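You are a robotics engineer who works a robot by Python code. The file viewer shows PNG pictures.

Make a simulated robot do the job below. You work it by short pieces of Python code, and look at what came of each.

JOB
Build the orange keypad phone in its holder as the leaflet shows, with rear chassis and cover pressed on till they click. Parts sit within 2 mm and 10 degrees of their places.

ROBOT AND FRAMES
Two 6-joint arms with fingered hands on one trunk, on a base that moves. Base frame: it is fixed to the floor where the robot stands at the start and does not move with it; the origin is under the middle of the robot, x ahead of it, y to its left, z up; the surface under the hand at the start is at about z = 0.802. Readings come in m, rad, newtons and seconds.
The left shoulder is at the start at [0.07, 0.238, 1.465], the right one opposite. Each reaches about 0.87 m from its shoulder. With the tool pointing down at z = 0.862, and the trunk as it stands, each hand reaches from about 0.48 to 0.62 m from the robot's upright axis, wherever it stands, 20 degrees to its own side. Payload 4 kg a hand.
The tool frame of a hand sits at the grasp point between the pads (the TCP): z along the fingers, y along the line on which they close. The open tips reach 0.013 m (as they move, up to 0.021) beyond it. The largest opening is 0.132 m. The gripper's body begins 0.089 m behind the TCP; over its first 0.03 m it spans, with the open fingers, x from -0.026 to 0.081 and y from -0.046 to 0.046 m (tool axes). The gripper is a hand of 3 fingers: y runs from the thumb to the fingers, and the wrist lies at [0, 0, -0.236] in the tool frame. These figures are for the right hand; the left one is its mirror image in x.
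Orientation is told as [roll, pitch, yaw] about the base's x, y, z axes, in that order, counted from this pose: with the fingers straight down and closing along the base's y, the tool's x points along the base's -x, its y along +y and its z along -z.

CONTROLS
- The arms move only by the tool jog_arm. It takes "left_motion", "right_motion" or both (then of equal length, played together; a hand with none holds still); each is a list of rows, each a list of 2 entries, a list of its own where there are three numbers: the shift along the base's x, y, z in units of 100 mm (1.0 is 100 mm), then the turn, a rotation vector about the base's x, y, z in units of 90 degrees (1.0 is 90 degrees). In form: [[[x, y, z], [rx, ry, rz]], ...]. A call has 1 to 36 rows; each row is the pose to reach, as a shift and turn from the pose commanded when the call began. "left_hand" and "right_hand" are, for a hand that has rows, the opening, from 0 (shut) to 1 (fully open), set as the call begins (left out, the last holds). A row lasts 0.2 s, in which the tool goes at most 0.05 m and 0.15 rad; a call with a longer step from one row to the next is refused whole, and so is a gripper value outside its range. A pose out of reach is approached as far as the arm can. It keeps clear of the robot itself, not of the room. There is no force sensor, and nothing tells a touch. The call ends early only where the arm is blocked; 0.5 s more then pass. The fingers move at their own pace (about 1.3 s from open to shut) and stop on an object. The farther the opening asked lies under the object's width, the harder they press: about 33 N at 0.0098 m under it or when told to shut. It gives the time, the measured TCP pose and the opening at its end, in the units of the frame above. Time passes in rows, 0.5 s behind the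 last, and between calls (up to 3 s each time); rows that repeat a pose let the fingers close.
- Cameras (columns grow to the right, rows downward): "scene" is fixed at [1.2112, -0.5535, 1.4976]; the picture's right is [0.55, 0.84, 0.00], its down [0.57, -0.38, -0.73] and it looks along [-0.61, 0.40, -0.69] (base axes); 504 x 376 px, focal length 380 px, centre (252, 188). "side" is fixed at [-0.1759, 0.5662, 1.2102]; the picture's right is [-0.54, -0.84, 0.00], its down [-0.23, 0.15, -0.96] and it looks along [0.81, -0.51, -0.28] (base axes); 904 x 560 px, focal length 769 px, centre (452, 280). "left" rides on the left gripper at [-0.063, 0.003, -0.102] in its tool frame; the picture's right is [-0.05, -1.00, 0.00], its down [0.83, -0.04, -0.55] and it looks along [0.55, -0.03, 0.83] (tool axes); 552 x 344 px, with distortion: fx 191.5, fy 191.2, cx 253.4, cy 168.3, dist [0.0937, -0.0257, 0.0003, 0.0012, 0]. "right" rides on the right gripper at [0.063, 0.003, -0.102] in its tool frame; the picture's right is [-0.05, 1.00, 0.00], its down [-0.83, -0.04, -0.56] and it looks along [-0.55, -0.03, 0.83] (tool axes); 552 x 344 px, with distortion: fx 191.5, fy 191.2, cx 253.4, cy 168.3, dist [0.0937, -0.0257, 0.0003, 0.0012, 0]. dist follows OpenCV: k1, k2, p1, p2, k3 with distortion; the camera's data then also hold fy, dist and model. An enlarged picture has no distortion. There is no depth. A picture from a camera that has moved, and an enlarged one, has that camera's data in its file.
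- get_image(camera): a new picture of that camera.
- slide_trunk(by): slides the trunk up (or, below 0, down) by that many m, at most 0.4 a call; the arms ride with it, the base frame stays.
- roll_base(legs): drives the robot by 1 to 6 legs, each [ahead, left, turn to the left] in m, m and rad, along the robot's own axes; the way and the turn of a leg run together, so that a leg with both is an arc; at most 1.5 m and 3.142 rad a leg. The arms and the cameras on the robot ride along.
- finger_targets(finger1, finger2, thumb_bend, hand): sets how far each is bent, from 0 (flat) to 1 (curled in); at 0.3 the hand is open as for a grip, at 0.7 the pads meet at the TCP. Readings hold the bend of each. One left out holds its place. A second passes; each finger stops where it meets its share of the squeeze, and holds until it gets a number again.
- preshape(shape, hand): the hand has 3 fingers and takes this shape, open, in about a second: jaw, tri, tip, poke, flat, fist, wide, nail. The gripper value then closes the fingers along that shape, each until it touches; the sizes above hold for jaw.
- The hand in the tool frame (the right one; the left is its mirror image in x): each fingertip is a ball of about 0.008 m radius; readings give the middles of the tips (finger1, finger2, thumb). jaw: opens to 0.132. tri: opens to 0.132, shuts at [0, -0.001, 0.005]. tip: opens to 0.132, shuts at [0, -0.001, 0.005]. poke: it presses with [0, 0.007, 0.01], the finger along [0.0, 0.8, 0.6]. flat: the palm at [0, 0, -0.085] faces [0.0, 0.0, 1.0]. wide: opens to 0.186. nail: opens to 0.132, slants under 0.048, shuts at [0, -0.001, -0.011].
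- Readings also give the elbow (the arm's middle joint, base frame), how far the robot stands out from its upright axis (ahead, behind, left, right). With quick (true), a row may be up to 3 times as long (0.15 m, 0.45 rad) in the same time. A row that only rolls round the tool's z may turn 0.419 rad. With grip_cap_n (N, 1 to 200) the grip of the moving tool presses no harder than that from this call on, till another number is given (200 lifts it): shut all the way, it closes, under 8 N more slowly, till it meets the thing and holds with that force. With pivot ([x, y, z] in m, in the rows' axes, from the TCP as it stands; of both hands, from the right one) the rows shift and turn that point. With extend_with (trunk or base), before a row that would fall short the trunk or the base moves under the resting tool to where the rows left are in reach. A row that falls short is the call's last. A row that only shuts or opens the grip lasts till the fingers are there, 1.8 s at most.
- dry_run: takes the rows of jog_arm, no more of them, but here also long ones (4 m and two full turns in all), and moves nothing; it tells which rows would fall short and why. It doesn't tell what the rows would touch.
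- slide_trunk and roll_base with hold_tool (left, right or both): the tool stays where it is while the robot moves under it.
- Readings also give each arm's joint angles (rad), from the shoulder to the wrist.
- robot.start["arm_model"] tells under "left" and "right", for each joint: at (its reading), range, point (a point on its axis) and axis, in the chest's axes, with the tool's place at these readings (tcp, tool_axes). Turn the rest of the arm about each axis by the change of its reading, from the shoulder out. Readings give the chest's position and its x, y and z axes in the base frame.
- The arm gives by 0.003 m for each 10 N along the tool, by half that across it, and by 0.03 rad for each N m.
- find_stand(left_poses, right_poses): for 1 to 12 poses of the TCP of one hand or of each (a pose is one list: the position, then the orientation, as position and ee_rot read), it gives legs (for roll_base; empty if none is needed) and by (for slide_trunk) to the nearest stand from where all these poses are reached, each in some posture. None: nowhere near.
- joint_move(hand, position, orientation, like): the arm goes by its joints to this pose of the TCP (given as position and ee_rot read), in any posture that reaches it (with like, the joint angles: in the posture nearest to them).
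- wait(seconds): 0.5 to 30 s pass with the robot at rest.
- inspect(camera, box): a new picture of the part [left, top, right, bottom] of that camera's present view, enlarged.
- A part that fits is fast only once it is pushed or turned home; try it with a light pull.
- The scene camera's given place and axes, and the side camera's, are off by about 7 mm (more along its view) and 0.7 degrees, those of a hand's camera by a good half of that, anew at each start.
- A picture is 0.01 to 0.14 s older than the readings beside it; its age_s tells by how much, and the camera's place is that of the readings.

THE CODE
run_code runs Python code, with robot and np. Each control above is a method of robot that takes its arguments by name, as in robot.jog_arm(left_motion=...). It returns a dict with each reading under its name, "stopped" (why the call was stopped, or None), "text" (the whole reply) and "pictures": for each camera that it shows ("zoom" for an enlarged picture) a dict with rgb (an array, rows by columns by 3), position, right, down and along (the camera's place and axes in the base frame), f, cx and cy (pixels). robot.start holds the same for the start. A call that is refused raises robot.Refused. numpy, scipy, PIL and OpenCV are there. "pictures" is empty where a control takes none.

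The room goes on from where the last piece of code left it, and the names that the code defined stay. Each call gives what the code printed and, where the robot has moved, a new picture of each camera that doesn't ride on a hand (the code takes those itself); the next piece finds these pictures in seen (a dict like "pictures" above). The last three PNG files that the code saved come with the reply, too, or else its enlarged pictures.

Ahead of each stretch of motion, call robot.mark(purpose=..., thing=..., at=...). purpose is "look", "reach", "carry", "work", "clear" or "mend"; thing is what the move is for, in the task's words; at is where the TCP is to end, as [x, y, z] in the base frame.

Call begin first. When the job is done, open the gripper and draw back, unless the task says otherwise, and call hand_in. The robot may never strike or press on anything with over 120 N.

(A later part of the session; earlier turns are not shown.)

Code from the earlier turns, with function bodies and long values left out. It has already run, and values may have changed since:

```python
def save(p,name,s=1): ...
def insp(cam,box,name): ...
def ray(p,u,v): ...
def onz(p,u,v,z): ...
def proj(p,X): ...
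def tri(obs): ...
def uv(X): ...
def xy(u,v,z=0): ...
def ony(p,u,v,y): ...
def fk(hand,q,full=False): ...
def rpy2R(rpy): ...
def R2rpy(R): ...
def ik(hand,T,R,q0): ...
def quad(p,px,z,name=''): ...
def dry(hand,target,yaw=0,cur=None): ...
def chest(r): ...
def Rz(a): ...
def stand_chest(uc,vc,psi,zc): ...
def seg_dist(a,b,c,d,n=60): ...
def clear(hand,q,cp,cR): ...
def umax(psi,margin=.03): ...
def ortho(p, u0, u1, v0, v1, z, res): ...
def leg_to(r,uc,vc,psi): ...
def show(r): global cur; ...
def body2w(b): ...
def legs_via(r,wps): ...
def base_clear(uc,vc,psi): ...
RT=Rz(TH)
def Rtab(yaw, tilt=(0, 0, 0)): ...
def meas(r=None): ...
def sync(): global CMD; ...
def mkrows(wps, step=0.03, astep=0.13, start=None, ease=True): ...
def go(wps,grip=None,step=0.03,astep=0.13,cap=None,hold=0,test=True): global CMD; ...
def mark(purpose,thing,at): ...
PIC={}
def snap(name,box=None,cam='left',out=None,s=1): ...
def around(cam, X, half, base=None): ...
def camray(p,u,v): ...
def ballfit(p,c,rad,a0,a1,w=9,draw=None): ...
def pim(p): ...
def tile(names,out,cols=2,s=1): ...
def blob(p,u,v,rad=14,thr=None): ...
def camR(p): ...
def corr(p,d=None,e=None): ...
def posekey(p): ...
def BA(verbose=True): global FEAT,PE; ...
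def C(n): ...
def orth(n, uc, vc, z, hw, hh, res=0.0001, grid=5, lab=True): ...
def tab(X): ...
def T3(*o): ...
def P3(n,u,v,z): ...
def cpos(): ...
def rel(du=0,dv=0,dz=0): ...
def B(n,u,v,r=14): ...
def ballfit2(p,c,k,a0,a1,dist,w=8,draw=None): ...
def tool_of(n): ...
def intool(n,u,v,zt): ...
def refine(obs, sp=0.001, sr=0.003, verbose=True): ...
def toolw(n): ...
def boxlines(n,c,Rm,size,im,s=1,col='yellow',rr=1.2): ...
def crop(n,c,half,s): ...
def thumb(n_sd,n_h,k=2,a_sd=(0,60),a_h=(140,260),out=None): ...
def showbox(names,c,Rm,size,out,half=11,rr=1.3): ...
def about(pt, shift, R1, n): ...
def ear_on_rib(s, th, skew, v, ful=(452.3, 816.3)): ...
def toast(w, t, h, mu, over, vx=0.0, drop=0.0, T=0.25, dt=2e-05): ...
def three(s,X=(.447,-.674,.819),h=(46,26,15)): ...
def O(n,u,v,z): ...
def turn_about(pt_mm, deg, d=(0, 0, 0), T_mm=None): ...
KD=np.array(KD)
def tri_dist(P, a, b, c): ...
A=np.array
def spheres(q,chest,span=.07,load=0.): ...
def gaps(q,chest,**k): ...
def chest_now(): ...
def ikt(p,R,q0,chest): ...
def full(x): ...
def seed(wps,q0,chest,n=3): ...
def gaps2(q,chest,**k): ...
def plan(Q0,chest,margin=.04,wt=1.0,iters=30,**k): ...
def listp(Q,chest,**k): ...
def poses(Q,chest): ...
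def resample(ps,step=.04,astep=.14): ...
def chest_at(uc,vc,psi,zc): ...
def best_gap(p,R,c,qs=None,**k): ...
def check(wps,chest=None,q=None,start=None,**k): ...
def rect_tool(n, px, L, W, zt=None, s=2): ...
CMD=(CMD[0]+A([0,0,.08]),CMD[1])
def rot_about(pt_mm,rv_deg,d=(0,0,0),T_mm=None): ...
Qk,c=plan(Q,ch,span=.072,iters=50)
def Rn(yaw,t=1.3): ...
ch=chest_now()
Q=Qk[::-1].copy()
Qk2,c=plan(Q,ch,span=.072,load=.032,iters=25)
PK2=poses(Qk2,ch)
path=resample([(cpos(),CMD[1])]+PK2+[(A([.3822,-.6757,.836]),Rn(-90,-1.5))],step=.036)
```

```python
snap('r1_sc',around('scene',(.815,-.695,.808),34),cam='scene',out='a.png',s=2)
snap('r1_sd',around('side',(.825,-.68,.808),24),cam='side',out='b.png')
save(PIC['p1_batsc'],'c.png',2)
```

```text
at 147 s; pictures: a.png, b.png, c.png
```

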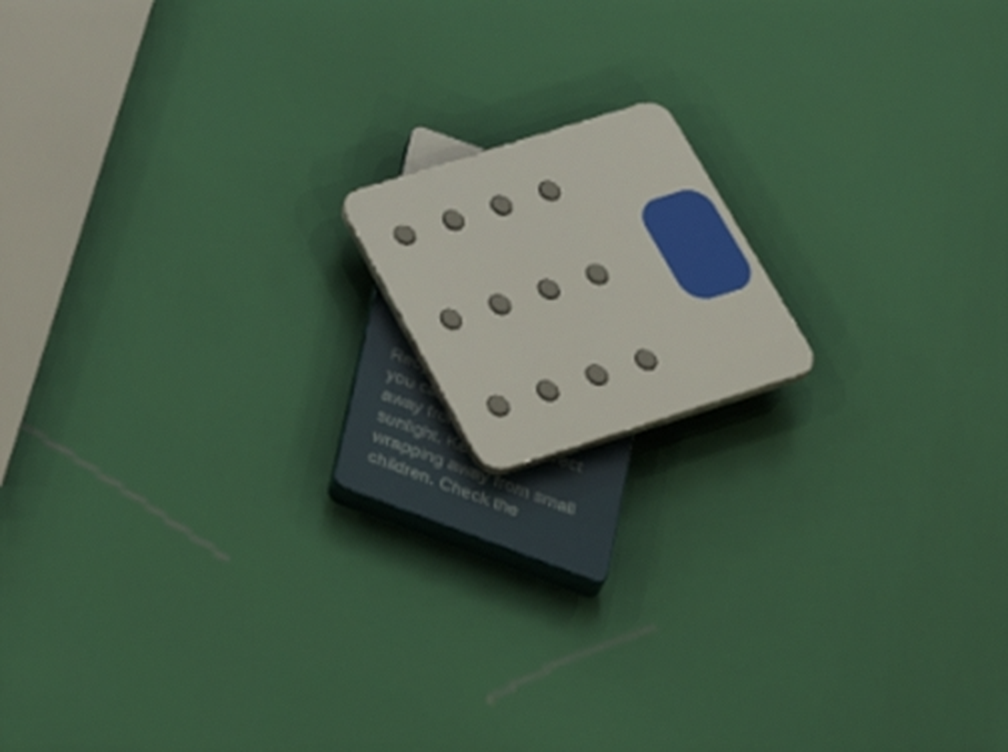

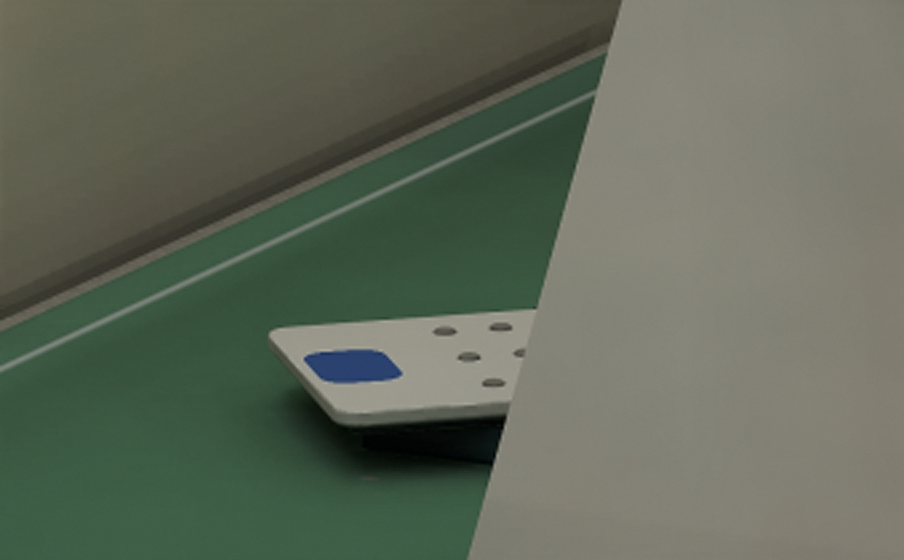

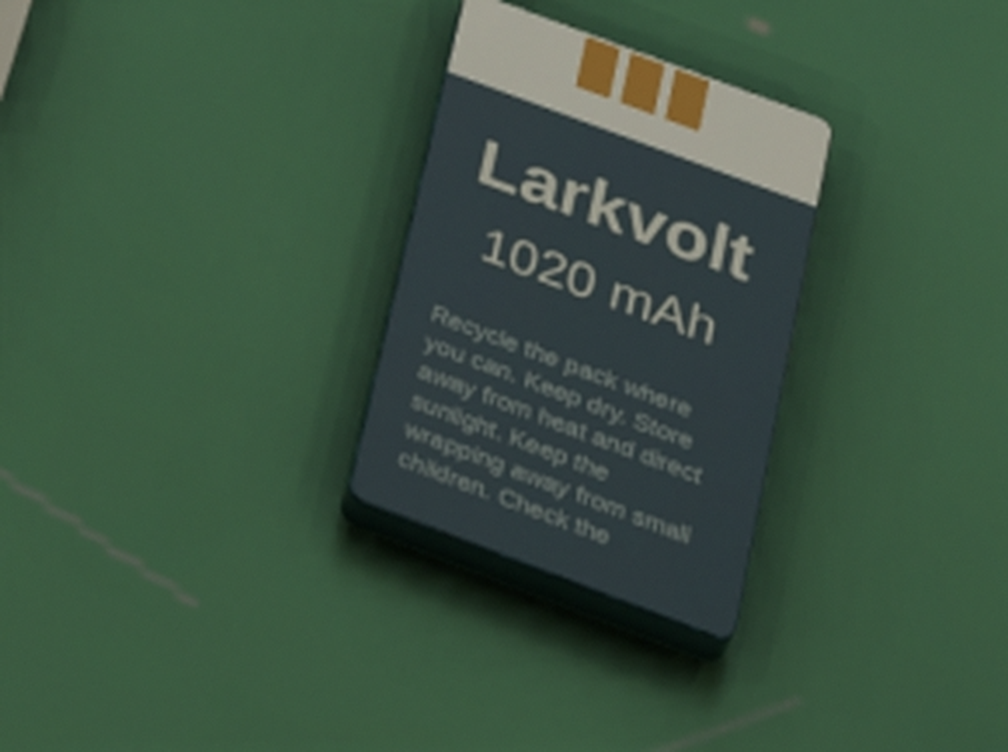

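```python
for a,b in [((549,190),(493,382)),((597,274),(469,357)),((645,359),(444,331)),((596,375),(501,327)),((696,244),(353,367))]:
    print(T3(('r1_sc',a[0]/2,a[1]/2),('r1_sd',*b)))
zk=.8110
K2=A([P3('r1_sc',u/2,v/2,zk) for u,v in [(549,190),(404,235),(645,359),(498,405),(696,244)]]); print(K2)
d=K2[0]+K2[2]-K2[1]-K2[3]; ak=np.degrees(np.arctan2(d[1],d[0])); 
# centre from the first measurement: offset of the dimple block's middle along the top direction
d0=A([np.cos(np.radians(-130.1)),np.sin(np.radians(-130.1)),0]); off=(A([816.85,-483.85,805.6])-KD[:4].mean(0))@d0
kc=K2[:4].mean(0)+off*d/np.linalg.norm(d); print('top dir',ak,'centre',kc,off)
print('battery corners',[P3('r1_sc',u/2,v/2,.808) for u,v in [(415,125),(328,487),(603,586)]])
ch=chest_now()
for zc in (1.38,1.36,1.34):
    c=(ch[0]+[0,0,zc-ch[0][2]],ch[1])
    for z in (.806,.82):
        q,e=ikt((kc[0]/1000,kc[1]/1000,z),Rtab(ak+90-360),A([-.6,1.1,0,1.2,1.3,-.8,-1.5]),c); g=gaps2(q,c,span=.072)[0]; n=len(g)//3; print(zc,z,np.round(q,2),round(e,4),'leaf %.3f(%d) wall %.3f'%(g[:n].min(),g[:n].argmin(),g[n:2*n].min()))
```

```text
(array([ 807.16, -673.26,  811.34]), array([0.02, 0.02]))
(array([ 815.26, -682.08,  811.24]), array([0.05, 0.05]))
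(array([ 823.34, -690.83,  811.29]), array([0.05, 0.05]))
(array([ 818.17, -695.66,  811.28]), array([0., 0.]))
(array([ 825.84, -672.38,  811.06]), array([0.07, 0.07]))
[[ 807.16 -673.06  811.  ]
 [ 791.72 -687.34  811.  ]
 [ 823.33 -690.69  811.  ]
 [ 807.94 -704.79  811.  ]
 [ 825.91 -672.31  811.  ]]
top dir 42.630558557582205 centre [ 813.1557 -683.7983  811.    ] 7.636130870100907
battery corners [array([ 789.42, -669.71,  808.  ]), array([ 791.46, -722.93,  808.  ]), array([ 825.26, -720.61,  808.  ])]
1.38 0.806 [-0.47  1.09  0.    1.08  1.37 -0.94 -1.37] 0.0 leaf 0.023(14) wall 0.019
1.38 0.82 [-0.54  1.15  0.    1.14  1.44 -0.91 -1.33] 0.0 leaf 0.035(15) wall 0.019
1.36 0.806 [-0.58  1.18  0.    1.16  1.48 -0.89 -1.32] 0.0 leaf 0.029(14) wall 0.019
1.36 0.82 [-0.68  1.27  0.    1.21  1.57 -0.84 -1.29] 0.0 leaf 0.039(15) wall 0.019
1.34 0.806 [-0.73  1.31  0.    1.24  1.63 -0.81 -1.29] 0.0 leaf 0.036(15) wall 0.019
1.34 0.82 [-0.94  1.48  0.    1.28  1.87 -0.66 -1.31] 0.0 leaf 0.045(16) wall 0.019
at 147 s; pictures: none, as the robot has not moved
```

```python
q0=A(cur['left_joint angles'])
Q=seed([((.39,-.677,.85),Rtab(-90)),((.53,-.72,.98),Rtab(-120,(10,-5,0))),((.68,-.76,1.11),Rtab(-160,(20,-8,0))),((.79,-.75,1.09),Rtab(-195,(20,0,0))),((.812,-.72,1.0),Rtab(-220,(12,0,0))),((.8125,-.6853,.903),Rtab(-227.4))],q0,ch,n=5)
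Qr,c=plan(Q,ch,span=.072,iters=50); print(c); listp(Qr[8:],ch,span=.072)
PR=poses(Qr,ch)
path=resample([(cpos(),CMD[1])]+PR[:-1]+[(A([.8125,-.6853,.903]),Rn(-227.4,0.7))],step=.04); print(len(path))
check([(p,R) for p,R,_ in path],span=.072)
```

```text
0.023635375159604417
[ 0.573 -0.764  1.014] tilt [8. 9.] yaw -157 q [-0.29  0.85  1.99  0.72 -1.76  0.7 ] leaf 0.071(37) wall 0.225 low 0.185
[ 0.596 -0.772  1.036] tilt [ 9. 10.] yaw -163 q [-0.25  0.94  1.97  0.79 -1.79  0.59] leaf 0.065(37) wall 0.208 low 0.206
[ 0.619 -0.778  1.057] tilt [11. 12.] yaw -169 q [-0.21  1.02  1.94  0.86 -1.81  0.48] leaf 0.057(37) wall 0.194 low 0.225
[ 0.642 -0.784  1.076] tilt [11. 13.] yaw -173 q [-0.18  1.09  1.9   0.92 -1.82  0.36] leaf 0.049(37) wall 0.183 low 0.244
[ 0.665 -0.787  1.094] tilt [12. 14.] yaw -177 q [-0.15  1.15  1.85  0.98 -1.83  0.25] leaf 0.040(37) wall 0.174 low 0.260
[ 0.688 -0.79   1.107] tilt [12. 15.] yaw -181 q [-0.13  1.2   1.78  1.03 -1.82  0.14] leaf 0.037(37) wall 0.167 low 0.272
[ 0.711 -0.79   1.115] tilt [11. 16.] yaw -184 q [-0.12  1.25  1.71  1.08 -1.81  0.02] leaf 0.040(37) wall 0.155 low 0.280
[ 0.733 -0.787  1.117] tilt [10. 17.] yaw -187 q [-0.12  1.28  1.63  1.11 -1.78 -0.09] leaf 0.038(31) wall 0.140 low 0.281
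[ 0.754 -0.783  1.112] tilt [ 8. 17.] yaw -189 q [-0.13  1.29  1.54  1.14 -1.74 -0.21] leaf 0.038(31) wall 0.116 low 0.277
[ 0.773 -0.777  1.101] tilt [ 7. 17.] yaw -193 q [-0.14  1.3   1.46  1.17 -1.69 -0.33] leaf 0.040(31) wall 0.095 low 0.267
[ 0.789 -0.769  1.086] tilt [ 5. 16.] yaw -196 q [-0.17  1.3   1.39  1.19 -1.62 -0.45] leaf 0.042(28) wall 0.076 low 0.253
[ 0.803 -0.759  1.068] tilt [ 4. 15.] yaw -201 q [-0.21  1.3   1.32  1.22 -1.55 -0.58] leaf 0.040(28) wall 0.060 low 0.236
[ 0.812 -0.749  1.047] tilt [ 3. 14.] yaw -206 q [-0.25  1.28  1.27  1.24 -1.47 -0.72] leaf 0.039(28) wall 0.045 low 0.215
[ 0.817 -0.738  1.022] tilt [ 2. 12.] yaw -211 q [-0.3   1.27  1.23  1.27 -1.38 -0.86] leaf 0.040(28) wall 0.033 low 0.192
[ 0.819 -0.726  0.995] tilt [ 2. 10.] yaw -217 q [-0.35  1.24  1.2   1.29 -1.29 -0.99] leaf 0.037(25) wall 0.025 low 0.166
[ 0.817 -0.713  0.966] tilt [1. 8.] yaw -222 q [-0.39  1.2   1.17  1.31 -1.18 -1.13] leaf 0.027(25) wall 0.020 low 0.138
[ 0.815 -0.7    0.934] tilt [0. 4.] yaw -225 q [-0.44  1.15  1.13  1.34 -1.06 -1.25] leaf 0.031(25) wall 0.019 low 0.108
[ 0.813 -0.685  0.903] tilt [ 0. -0.] yaw -227 q [-0.47  1.09  1.09  1.38 -0.94 -1.36] leaf 0.047(25) wall 0.019 low 0.080
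22
leaf 0.025 (array([ 0.816, -0.71 ,  0.957]), np.int64(25)) wall 0.019 (array([ 0.813, -0.685,  0.903]), np.int64(40)) end q [-0.47  1.09  0.    1.08  1.4  -0.93 -1.38]
at 147 s; pictures: none, as the robot has not moved
```

```python
mark('mend','keypad (pick it up again)',(.8125,-.6853,.8035))
r=go([(rel(1,0,14),None)]+path,astep=.149,grip=0.365)
r=robot.slide_trunk(by=-0.087); show(r); CMD=(CMD[0]+A([0,0,-.087]),CMD[1]); print(' cmd-meas',1000*(RT.T@(CMD[0]-meas()[0])))
g=gaps2(A(cur['left_joint angles']),chest_now())[0]; n=len(g)//3; print(g[:n].min(),g[n:2*n].min())
snap('r2_ear',around('left',(.813,-.684,.811),90),out='a.png',s=2)
snap('r2_sd',around('side',(.828,-.675,.815),24),cam='side',out='b.png')
snap('r2_sc',around('scene',(.81,-.69,.815),34),cam='scene',out='c.png',s=2)
```

```text
t 152.4 stopped None | base uv [ 0.1386 -0.4578] psi -90.02 chest [ 0.1414 -0.4596  1.4736]
 L uv [ 0.8149 -0.6844  0.9029] rpy [  0.9167  -0.0573 132.8649] w 0.0487 q [-0.508, 1.112, 0.0, 1.101, 1.431, -0.913, -1.374]
 tips [[-0.0119, 0.0317, -0.011], [0.0118, 0.0322, -0.0096], [0.0004, -0.0334, -0.0124]] [0.59, 0.59, 0.42] nail
 cmd-meas mm [-2.3811 -0.881   0.1   ] rows 23
t 154.0 stopped None | base uv [ 0.1385 -0.4579] psi -90.02 chest [ 0.14   -0.46    1.3872]
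 L uv [ 0.8139 -0.6844  0.8158] rpy [  0.8021  -0.0573 132.8649] w 0.0487 q [-0.517, 1.119, 0.0, 1.11, 1.435, -0.909, -1.365]
 tips [[-0.0119, 0.0317, -0.011], [0.0118, 0.0322, -0.0096], [0.0004, -0.0334, -0.0124]] [0.59, 0.59, 0.42] nail
 cmd-meas [-1.3519 -0.9088  0.2   ]
0.033888306675807785 0.019897251467733478
at 154 s; pictures: scene, side, a.png, b.png, c.png
```

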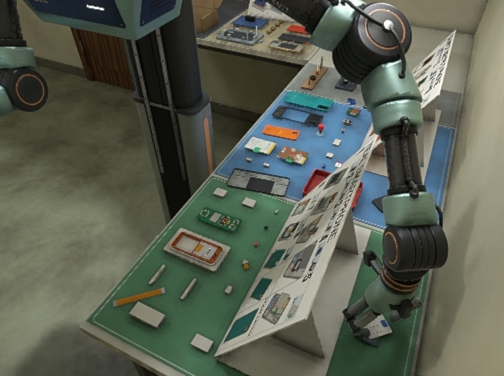

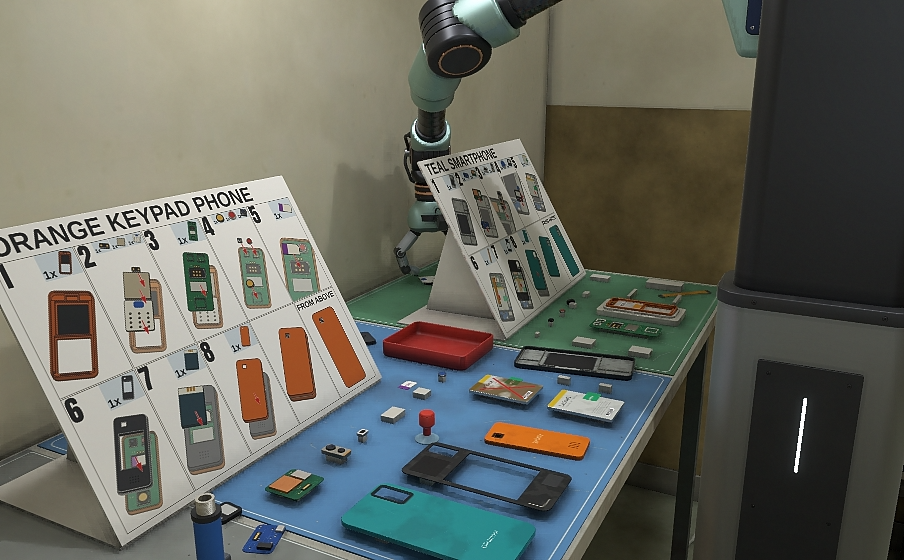

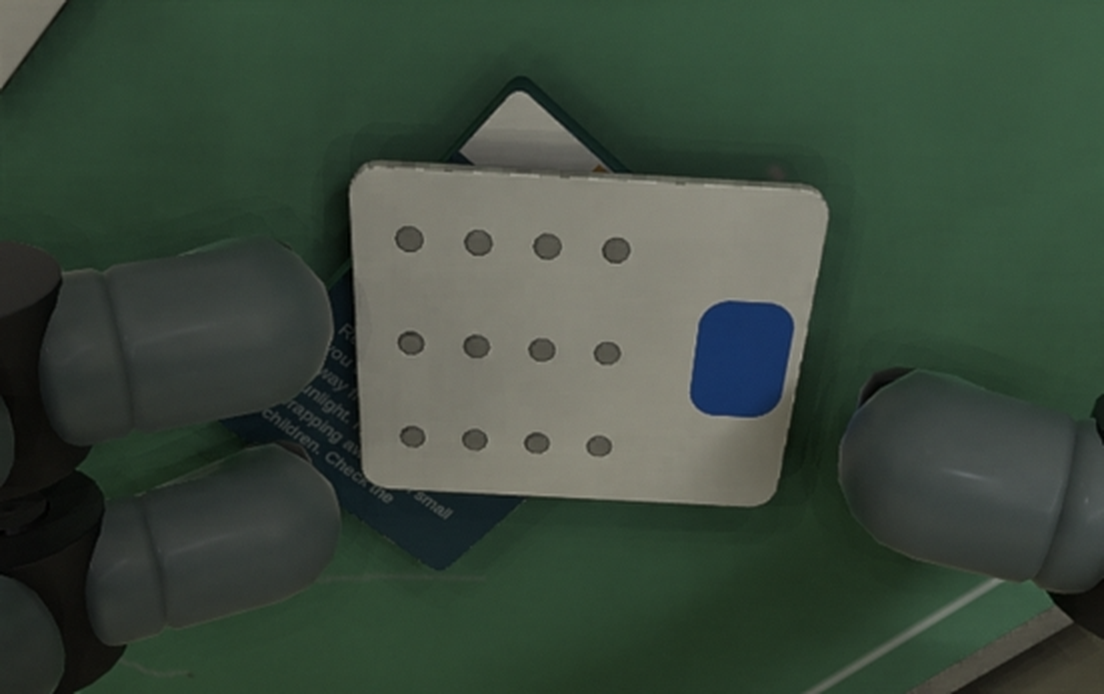

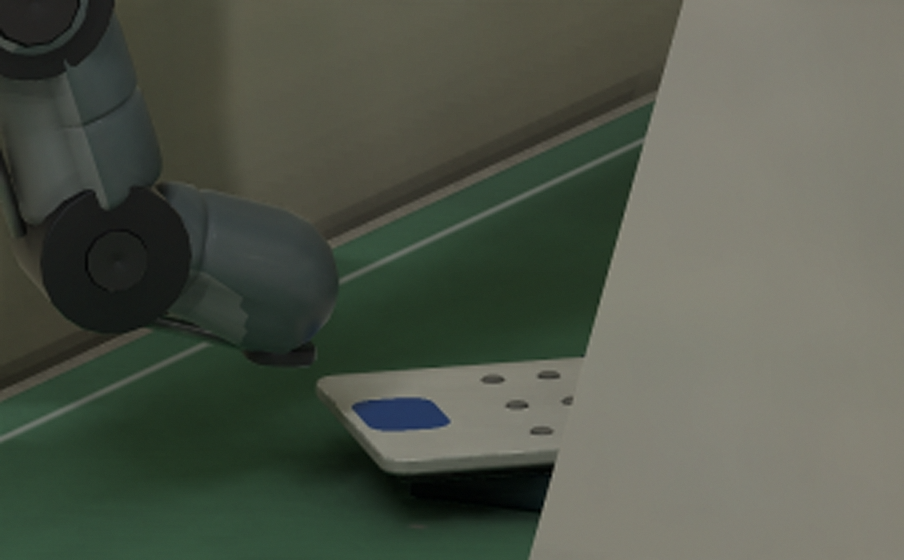

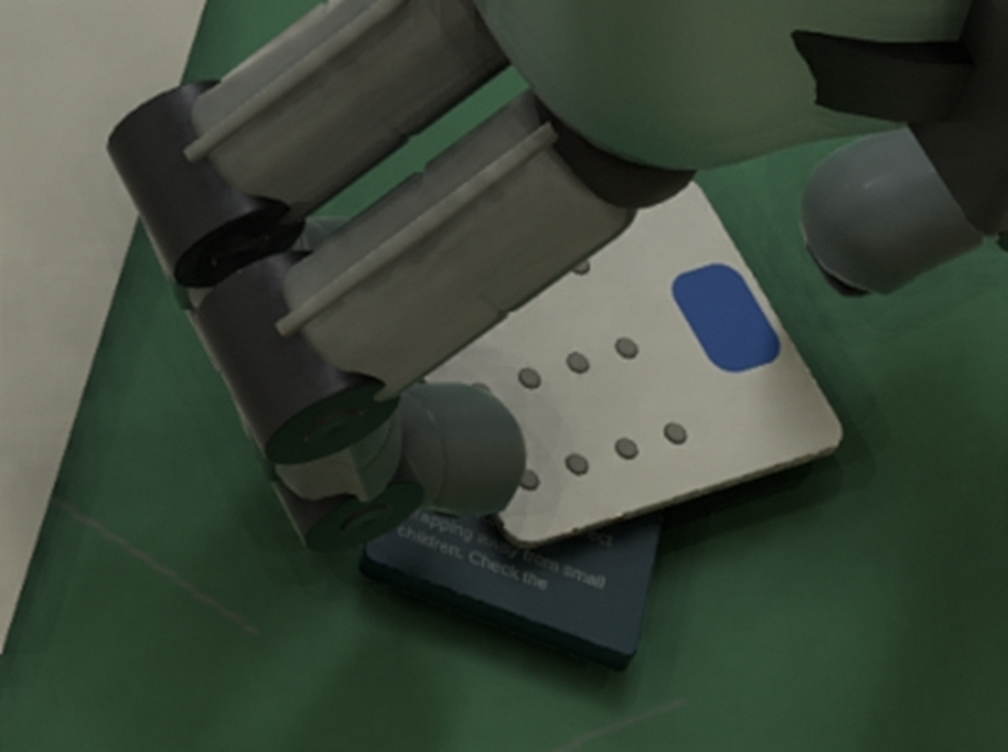

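```python
K3=A([P3('r1_sc',u/2,v/2,.8113) for u,v in [(549,190),(404,235),(645,359),(498,405)]])
hp=[(616,250),(409,239),(598,446),(412,437)]
refine([('r2_ear',K3[i],*B('r2_ear',hp[i][0]/2,hp[i][1]/2,9)[1:]) for i in range(4)])
T,R=toolw('r2_ear'); print(tab(T)); zt=(R.T@(RT@A([813.2,-683.9,811.1])/1000-T))[2]*1000; print('zt',zt)
P=rect_tool('r2_ear',[(832,188),(348,166),(364,487),(775,508)],47.5,39,zt=zt); print(P)
c=thumb('r2_sd','r2_ear',a_sd=(270,400),a_h=(130,220),out='b.png')
c=thumb('r2_sc','r2_ear',k=1,a_sd=(-80,80),a_h=(-60,70),out='c.png')
print('battery corners in tool',[intool('r2_ear',u/2,v/2,zt+3).round(1) for u,v in [(520,88),(443,573),(218,420)]])
```

```text
pose fix [-0.9   0.54  0.15] [0.   0.   0.03] res [ 0.2 -0.3 -0.8  0.1  0.5  0.4  0.2 -0.3]
[ 814.27 -684.67  817.35]
zt 6.258115304276846
centre [-1.32  0.48  6.26] size 47.34 38.77 len axis 0.32 wid axis -90.15
[[-20.7361 -23.0584   6.2581]
 [-20.6691  24.1239   6.2581]
 [ 17.7632  24.173    6.2581]
 [ 18.3637 -23.3157   6.2581]]
ball 2 (array([ 838.41, -661.66,  828.37]), array([0.05, 0.05])) fit 0.98 0.28 from readings [ 839.15 -662.14  829.3 ]
b.png tile size 904 560
ball 1 (array([ 798.38, -714.3 ,  827.79]), array([0.06, 0.06])) fit 0.71 0.55 from readings [ 798.8  -715.14  827.38]
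c.png tile size 552 376
battery corners in tool [array([-28.1,   7.8,   9.3]), array([32.7, 15.4,  9.3]), array([11.4, 40.9,  9.3])]
at 154 s; pictures: b.png, c.png
```

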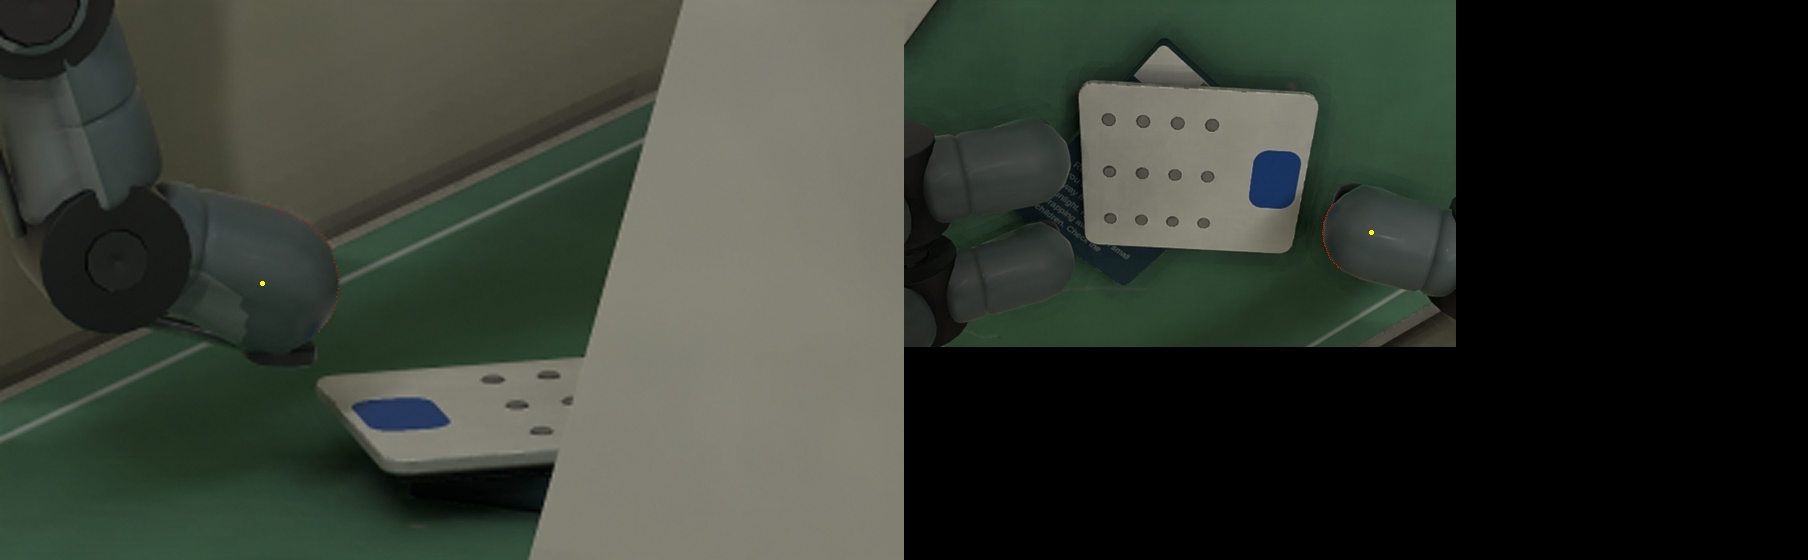

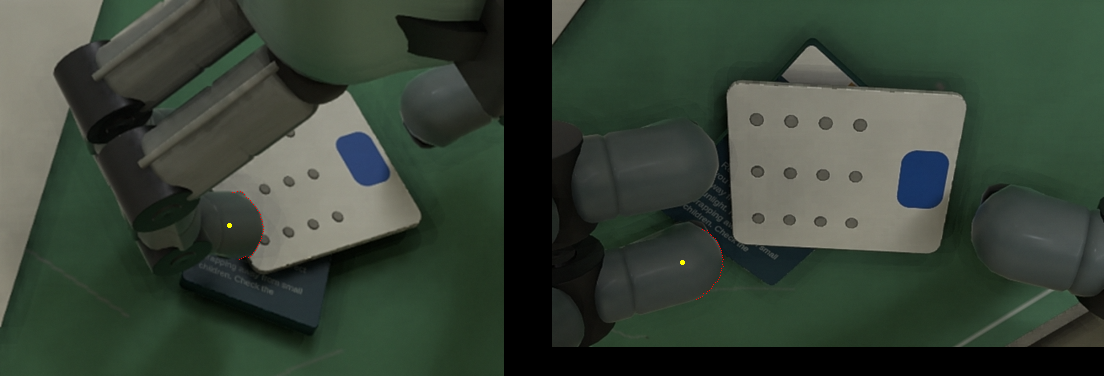

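```python
r=go([(rel(2.9,-1.4,-5),Rn(-227.1,0.7),0.006),(rel(2.9,-1.4,-11.6),None,0.003)],hold=1)
snap('r3_ear',around('left',(.813,-.684,.811),90),out='a.png',s=2)
snap('r3_sd',around('side',(.828,-.675,.812),24),cam='side',out='b.png')
snap('r3_sc',around('scene',(.81,-.69,.812),30),cam='scene',out='c.png',s=2)
```

```text
t 155.3 stopped None | base uv [ 0.1385 -0.4579] psi -90.02 chest [ 0.14   -0.4601  1.3872]
 L uv [ 0.8162 -0.6865  0.8057] rpy [  0.8021  -0.0573 132.8649] w 0.0482 q [-0.435, 1.061, 0.0, 1.04, 1.379, -0.941, -1.41]
 tips [[-0.0119, 0.0317, -0.011], [0.0118, 0.0322, -0.0096], [0.0004, -0.0334, -0.0124]] [0.59, 0.59, 0.42] nail
 cmd-meas mm [-0.8147 -0.2143 -1.3   ] rows 5
at 155 s; pictures: scene, side, a.png, b.png, c.png
```

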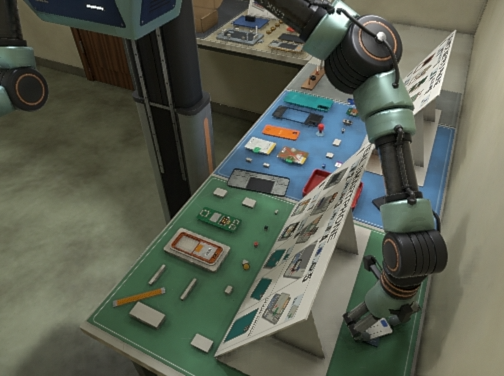

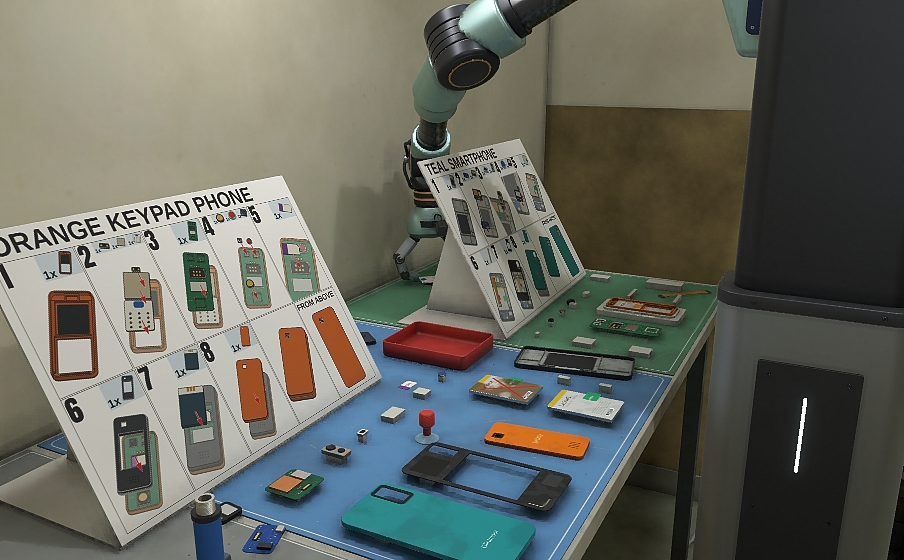

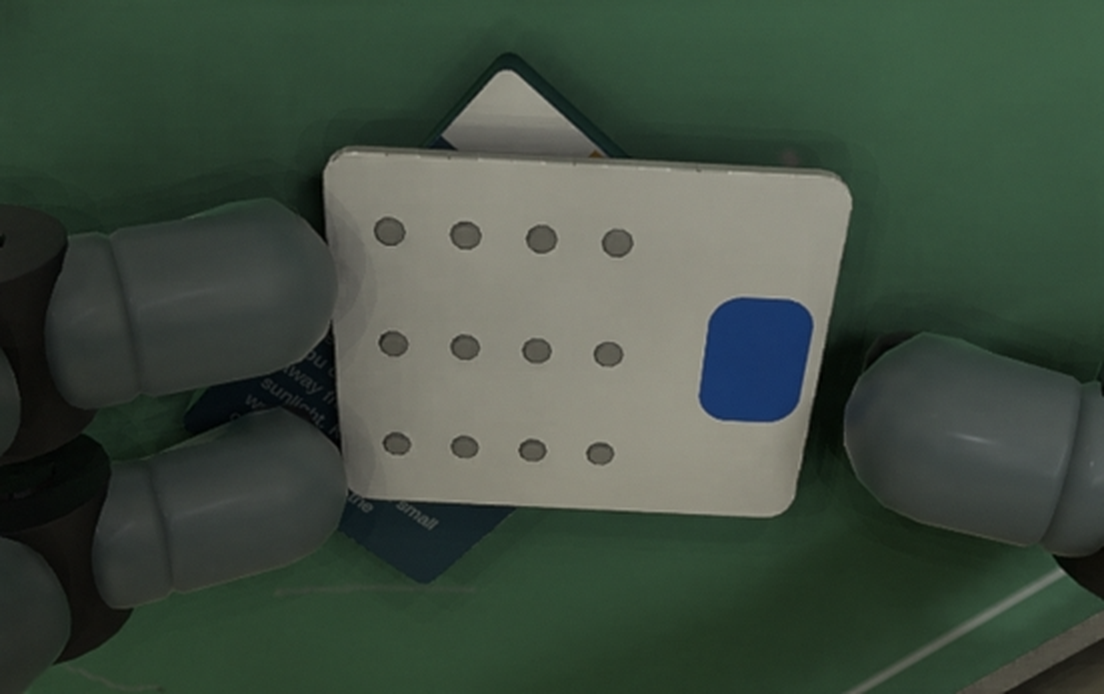

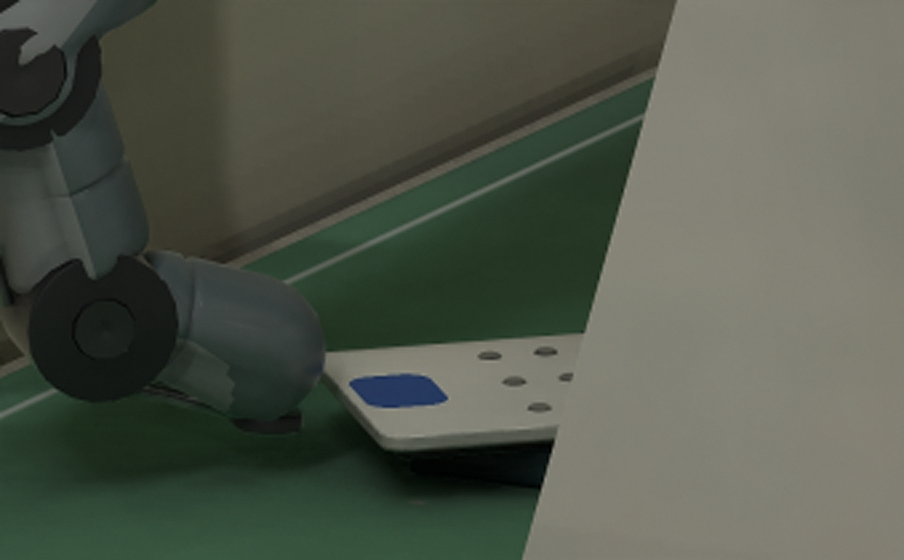

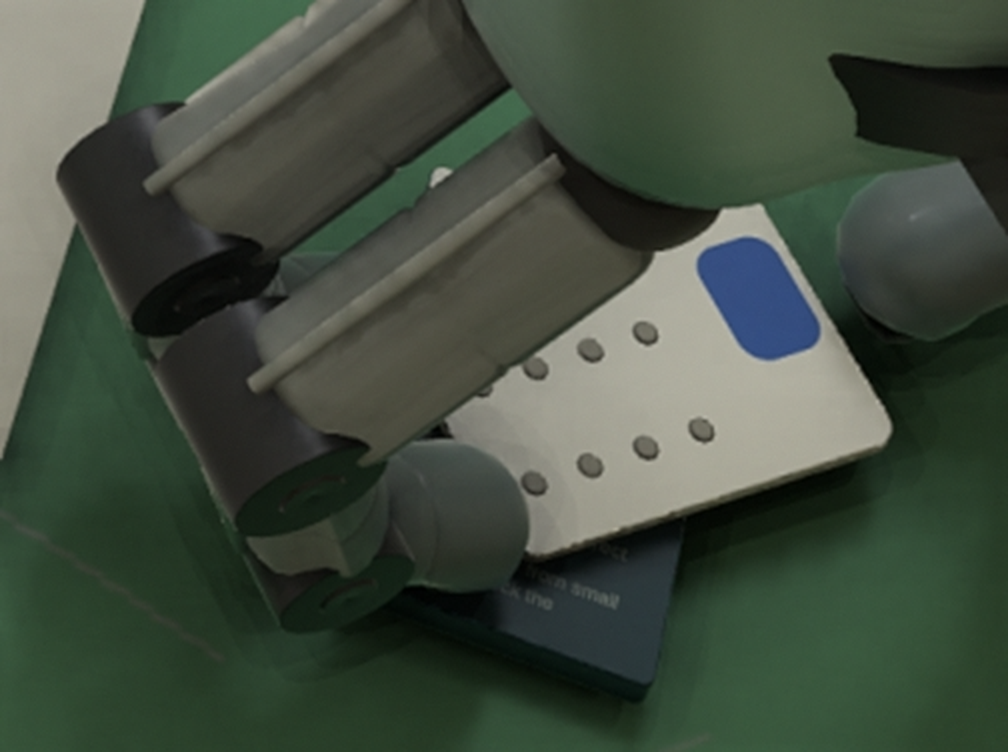

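```python
r=go([(rel(0,0,0),None)],grip=0,cap=5,hold=4)
snap('r4_ear',around('left',(.813,-.684,.811),90),out='a.png',s=2)
snap('r4_sd',around('side',(.828,-.675,.812),24),cam='side',out='b.png')
```

```text
t 156.9 stopped None | base uv [ 0.1386 -0.4578] psi -90.02 chest [ 0.1395 -0.4599  1.3872]
 L uv [ 0.8167 -0.6866  0.8061] rpy [  0.8021  -0.0573 132.8649] w 0.0408 q [-0.433, 1.061, 0.0, 1.037, 1.379, -0.942, -1.414]
 tips [[-0.0122, 0.028, -0.011], [0.0122, 0.0284, -0.0111], [0.0004, -0.0285, -0.0111]] [0.62, 0.62, 0.45] nail
 cmd-meas mm [-1.3469 -0.1319 -1.7   ] rows 5
at 157 s; pictures: scene, side, a.png, b.png
```

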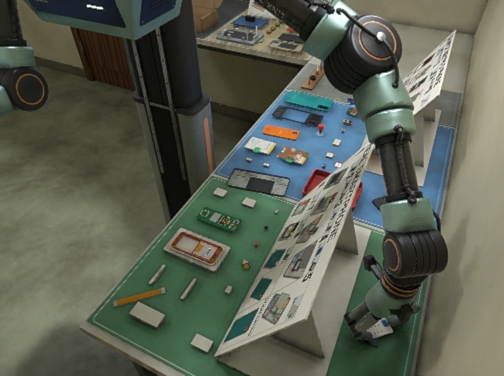

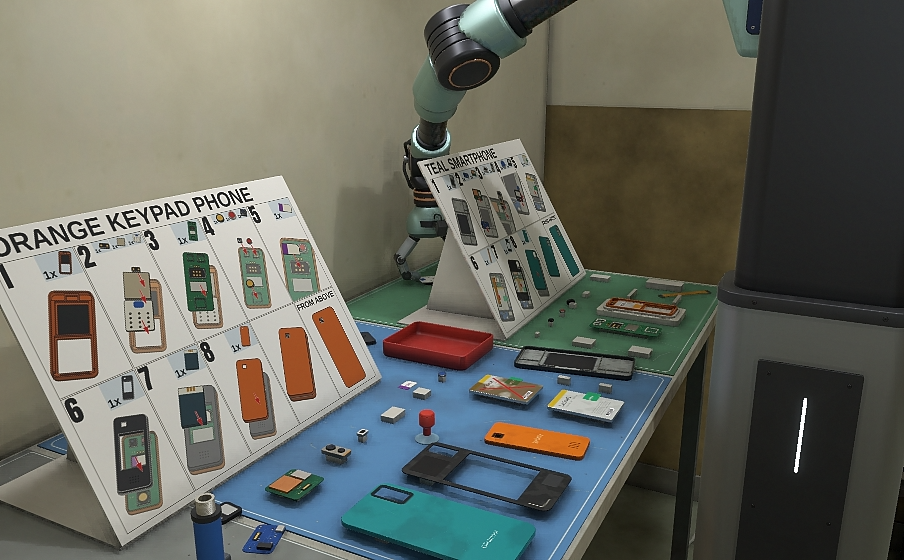

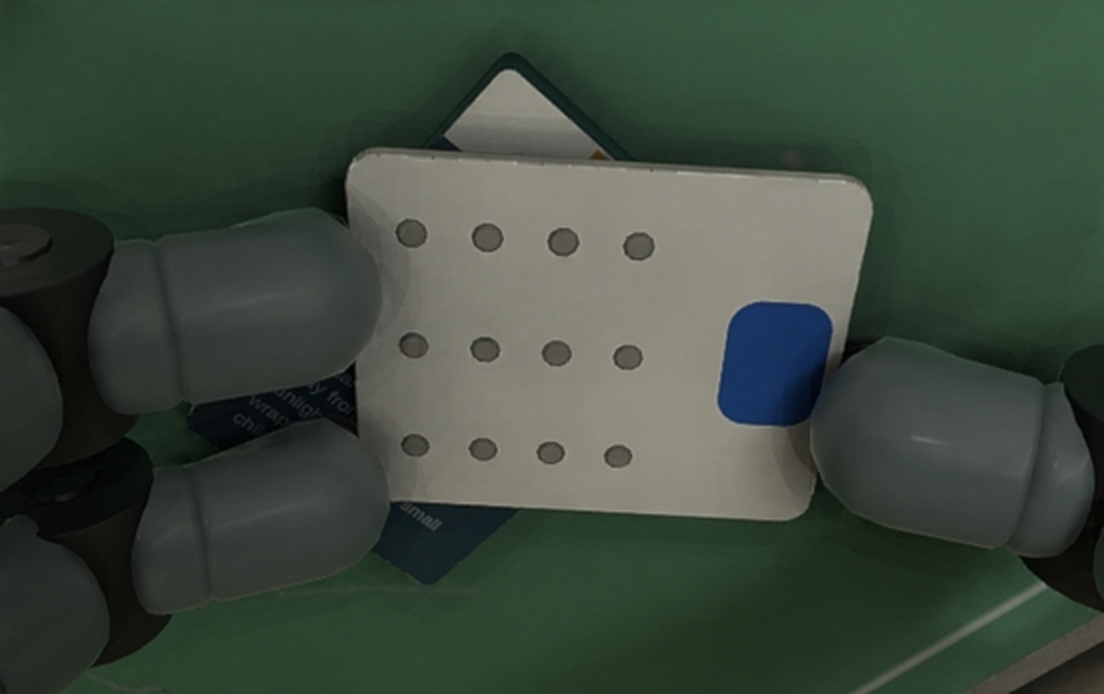

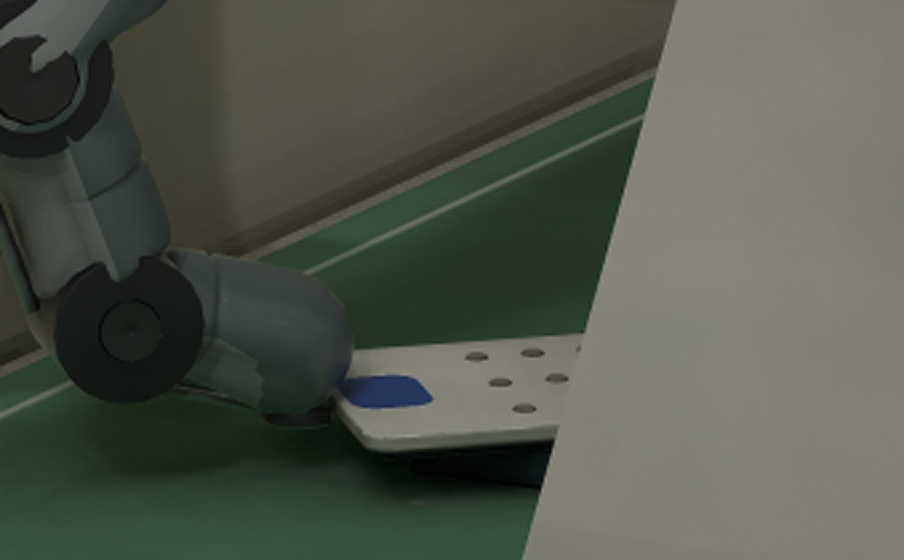

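```python
mark('carry','keypad',(.383,-.675,.814))
r=go([(rel(0,0,12),None,0.006)])
bx=around('left',(.813,-.684,.823),90)
snap('r5_ear',bx,out='a.png',s=2)
snap('r5_sd',around('side',(.828,-.675,.824),24),cam='side',out='b.png')
r=robot.slide_trunk(by=0.087); show(r); CMD=(CMD[0]+A([0,0,.087]),CMD[1])
snap('r6_ear',bx,out='c.png',s=2)
```

```text
t 158.4 stopped None | base uv [ 0.1385 -0.4579] psi -90.02 chest [ 0.14   -0.4601  1.3872]
 L uv [ 0.8149 -0.6846  0.8167] rpy [  0.8021  -0.0573 132.9222] w 0.0403 q [-0.506, 1.115, 0.0, 1.1, 1.433, -0.916, -1.372]
 tips [[-0.0122, 0.028, -0.011], [0.0122, 0.0284, -0.0111], [0.0004, -0.0285, -0.0111]] [0.62, 0.62, 0.45] nail
 cmd-meas mm [ 0.4838 -2.144  -0.3   ] rows 2
t 160.0 stopped None | base uv [ 0.1386 -0.4578] psi -90.02 chest [ 0.1402 -0.4586  1.4736]
 L uv [ 0.8165 -0.6852  0.902 ] rpy [  0.8021  -0.1719 132.9222] w 0.0403 q [-0.499, 1.112, 0.0, 1.094, 1.431, -0.92, -1.377]
 tips [[-0.0122, 0.028, -0.011], [0.0122, 0.0284, -0.0111], [0.0004, -0.0285, -0.0111]] [0.62, 0.62, 0.45] nail
at 160 s; pictures: scene, side, a.png, b.png, c.png
```

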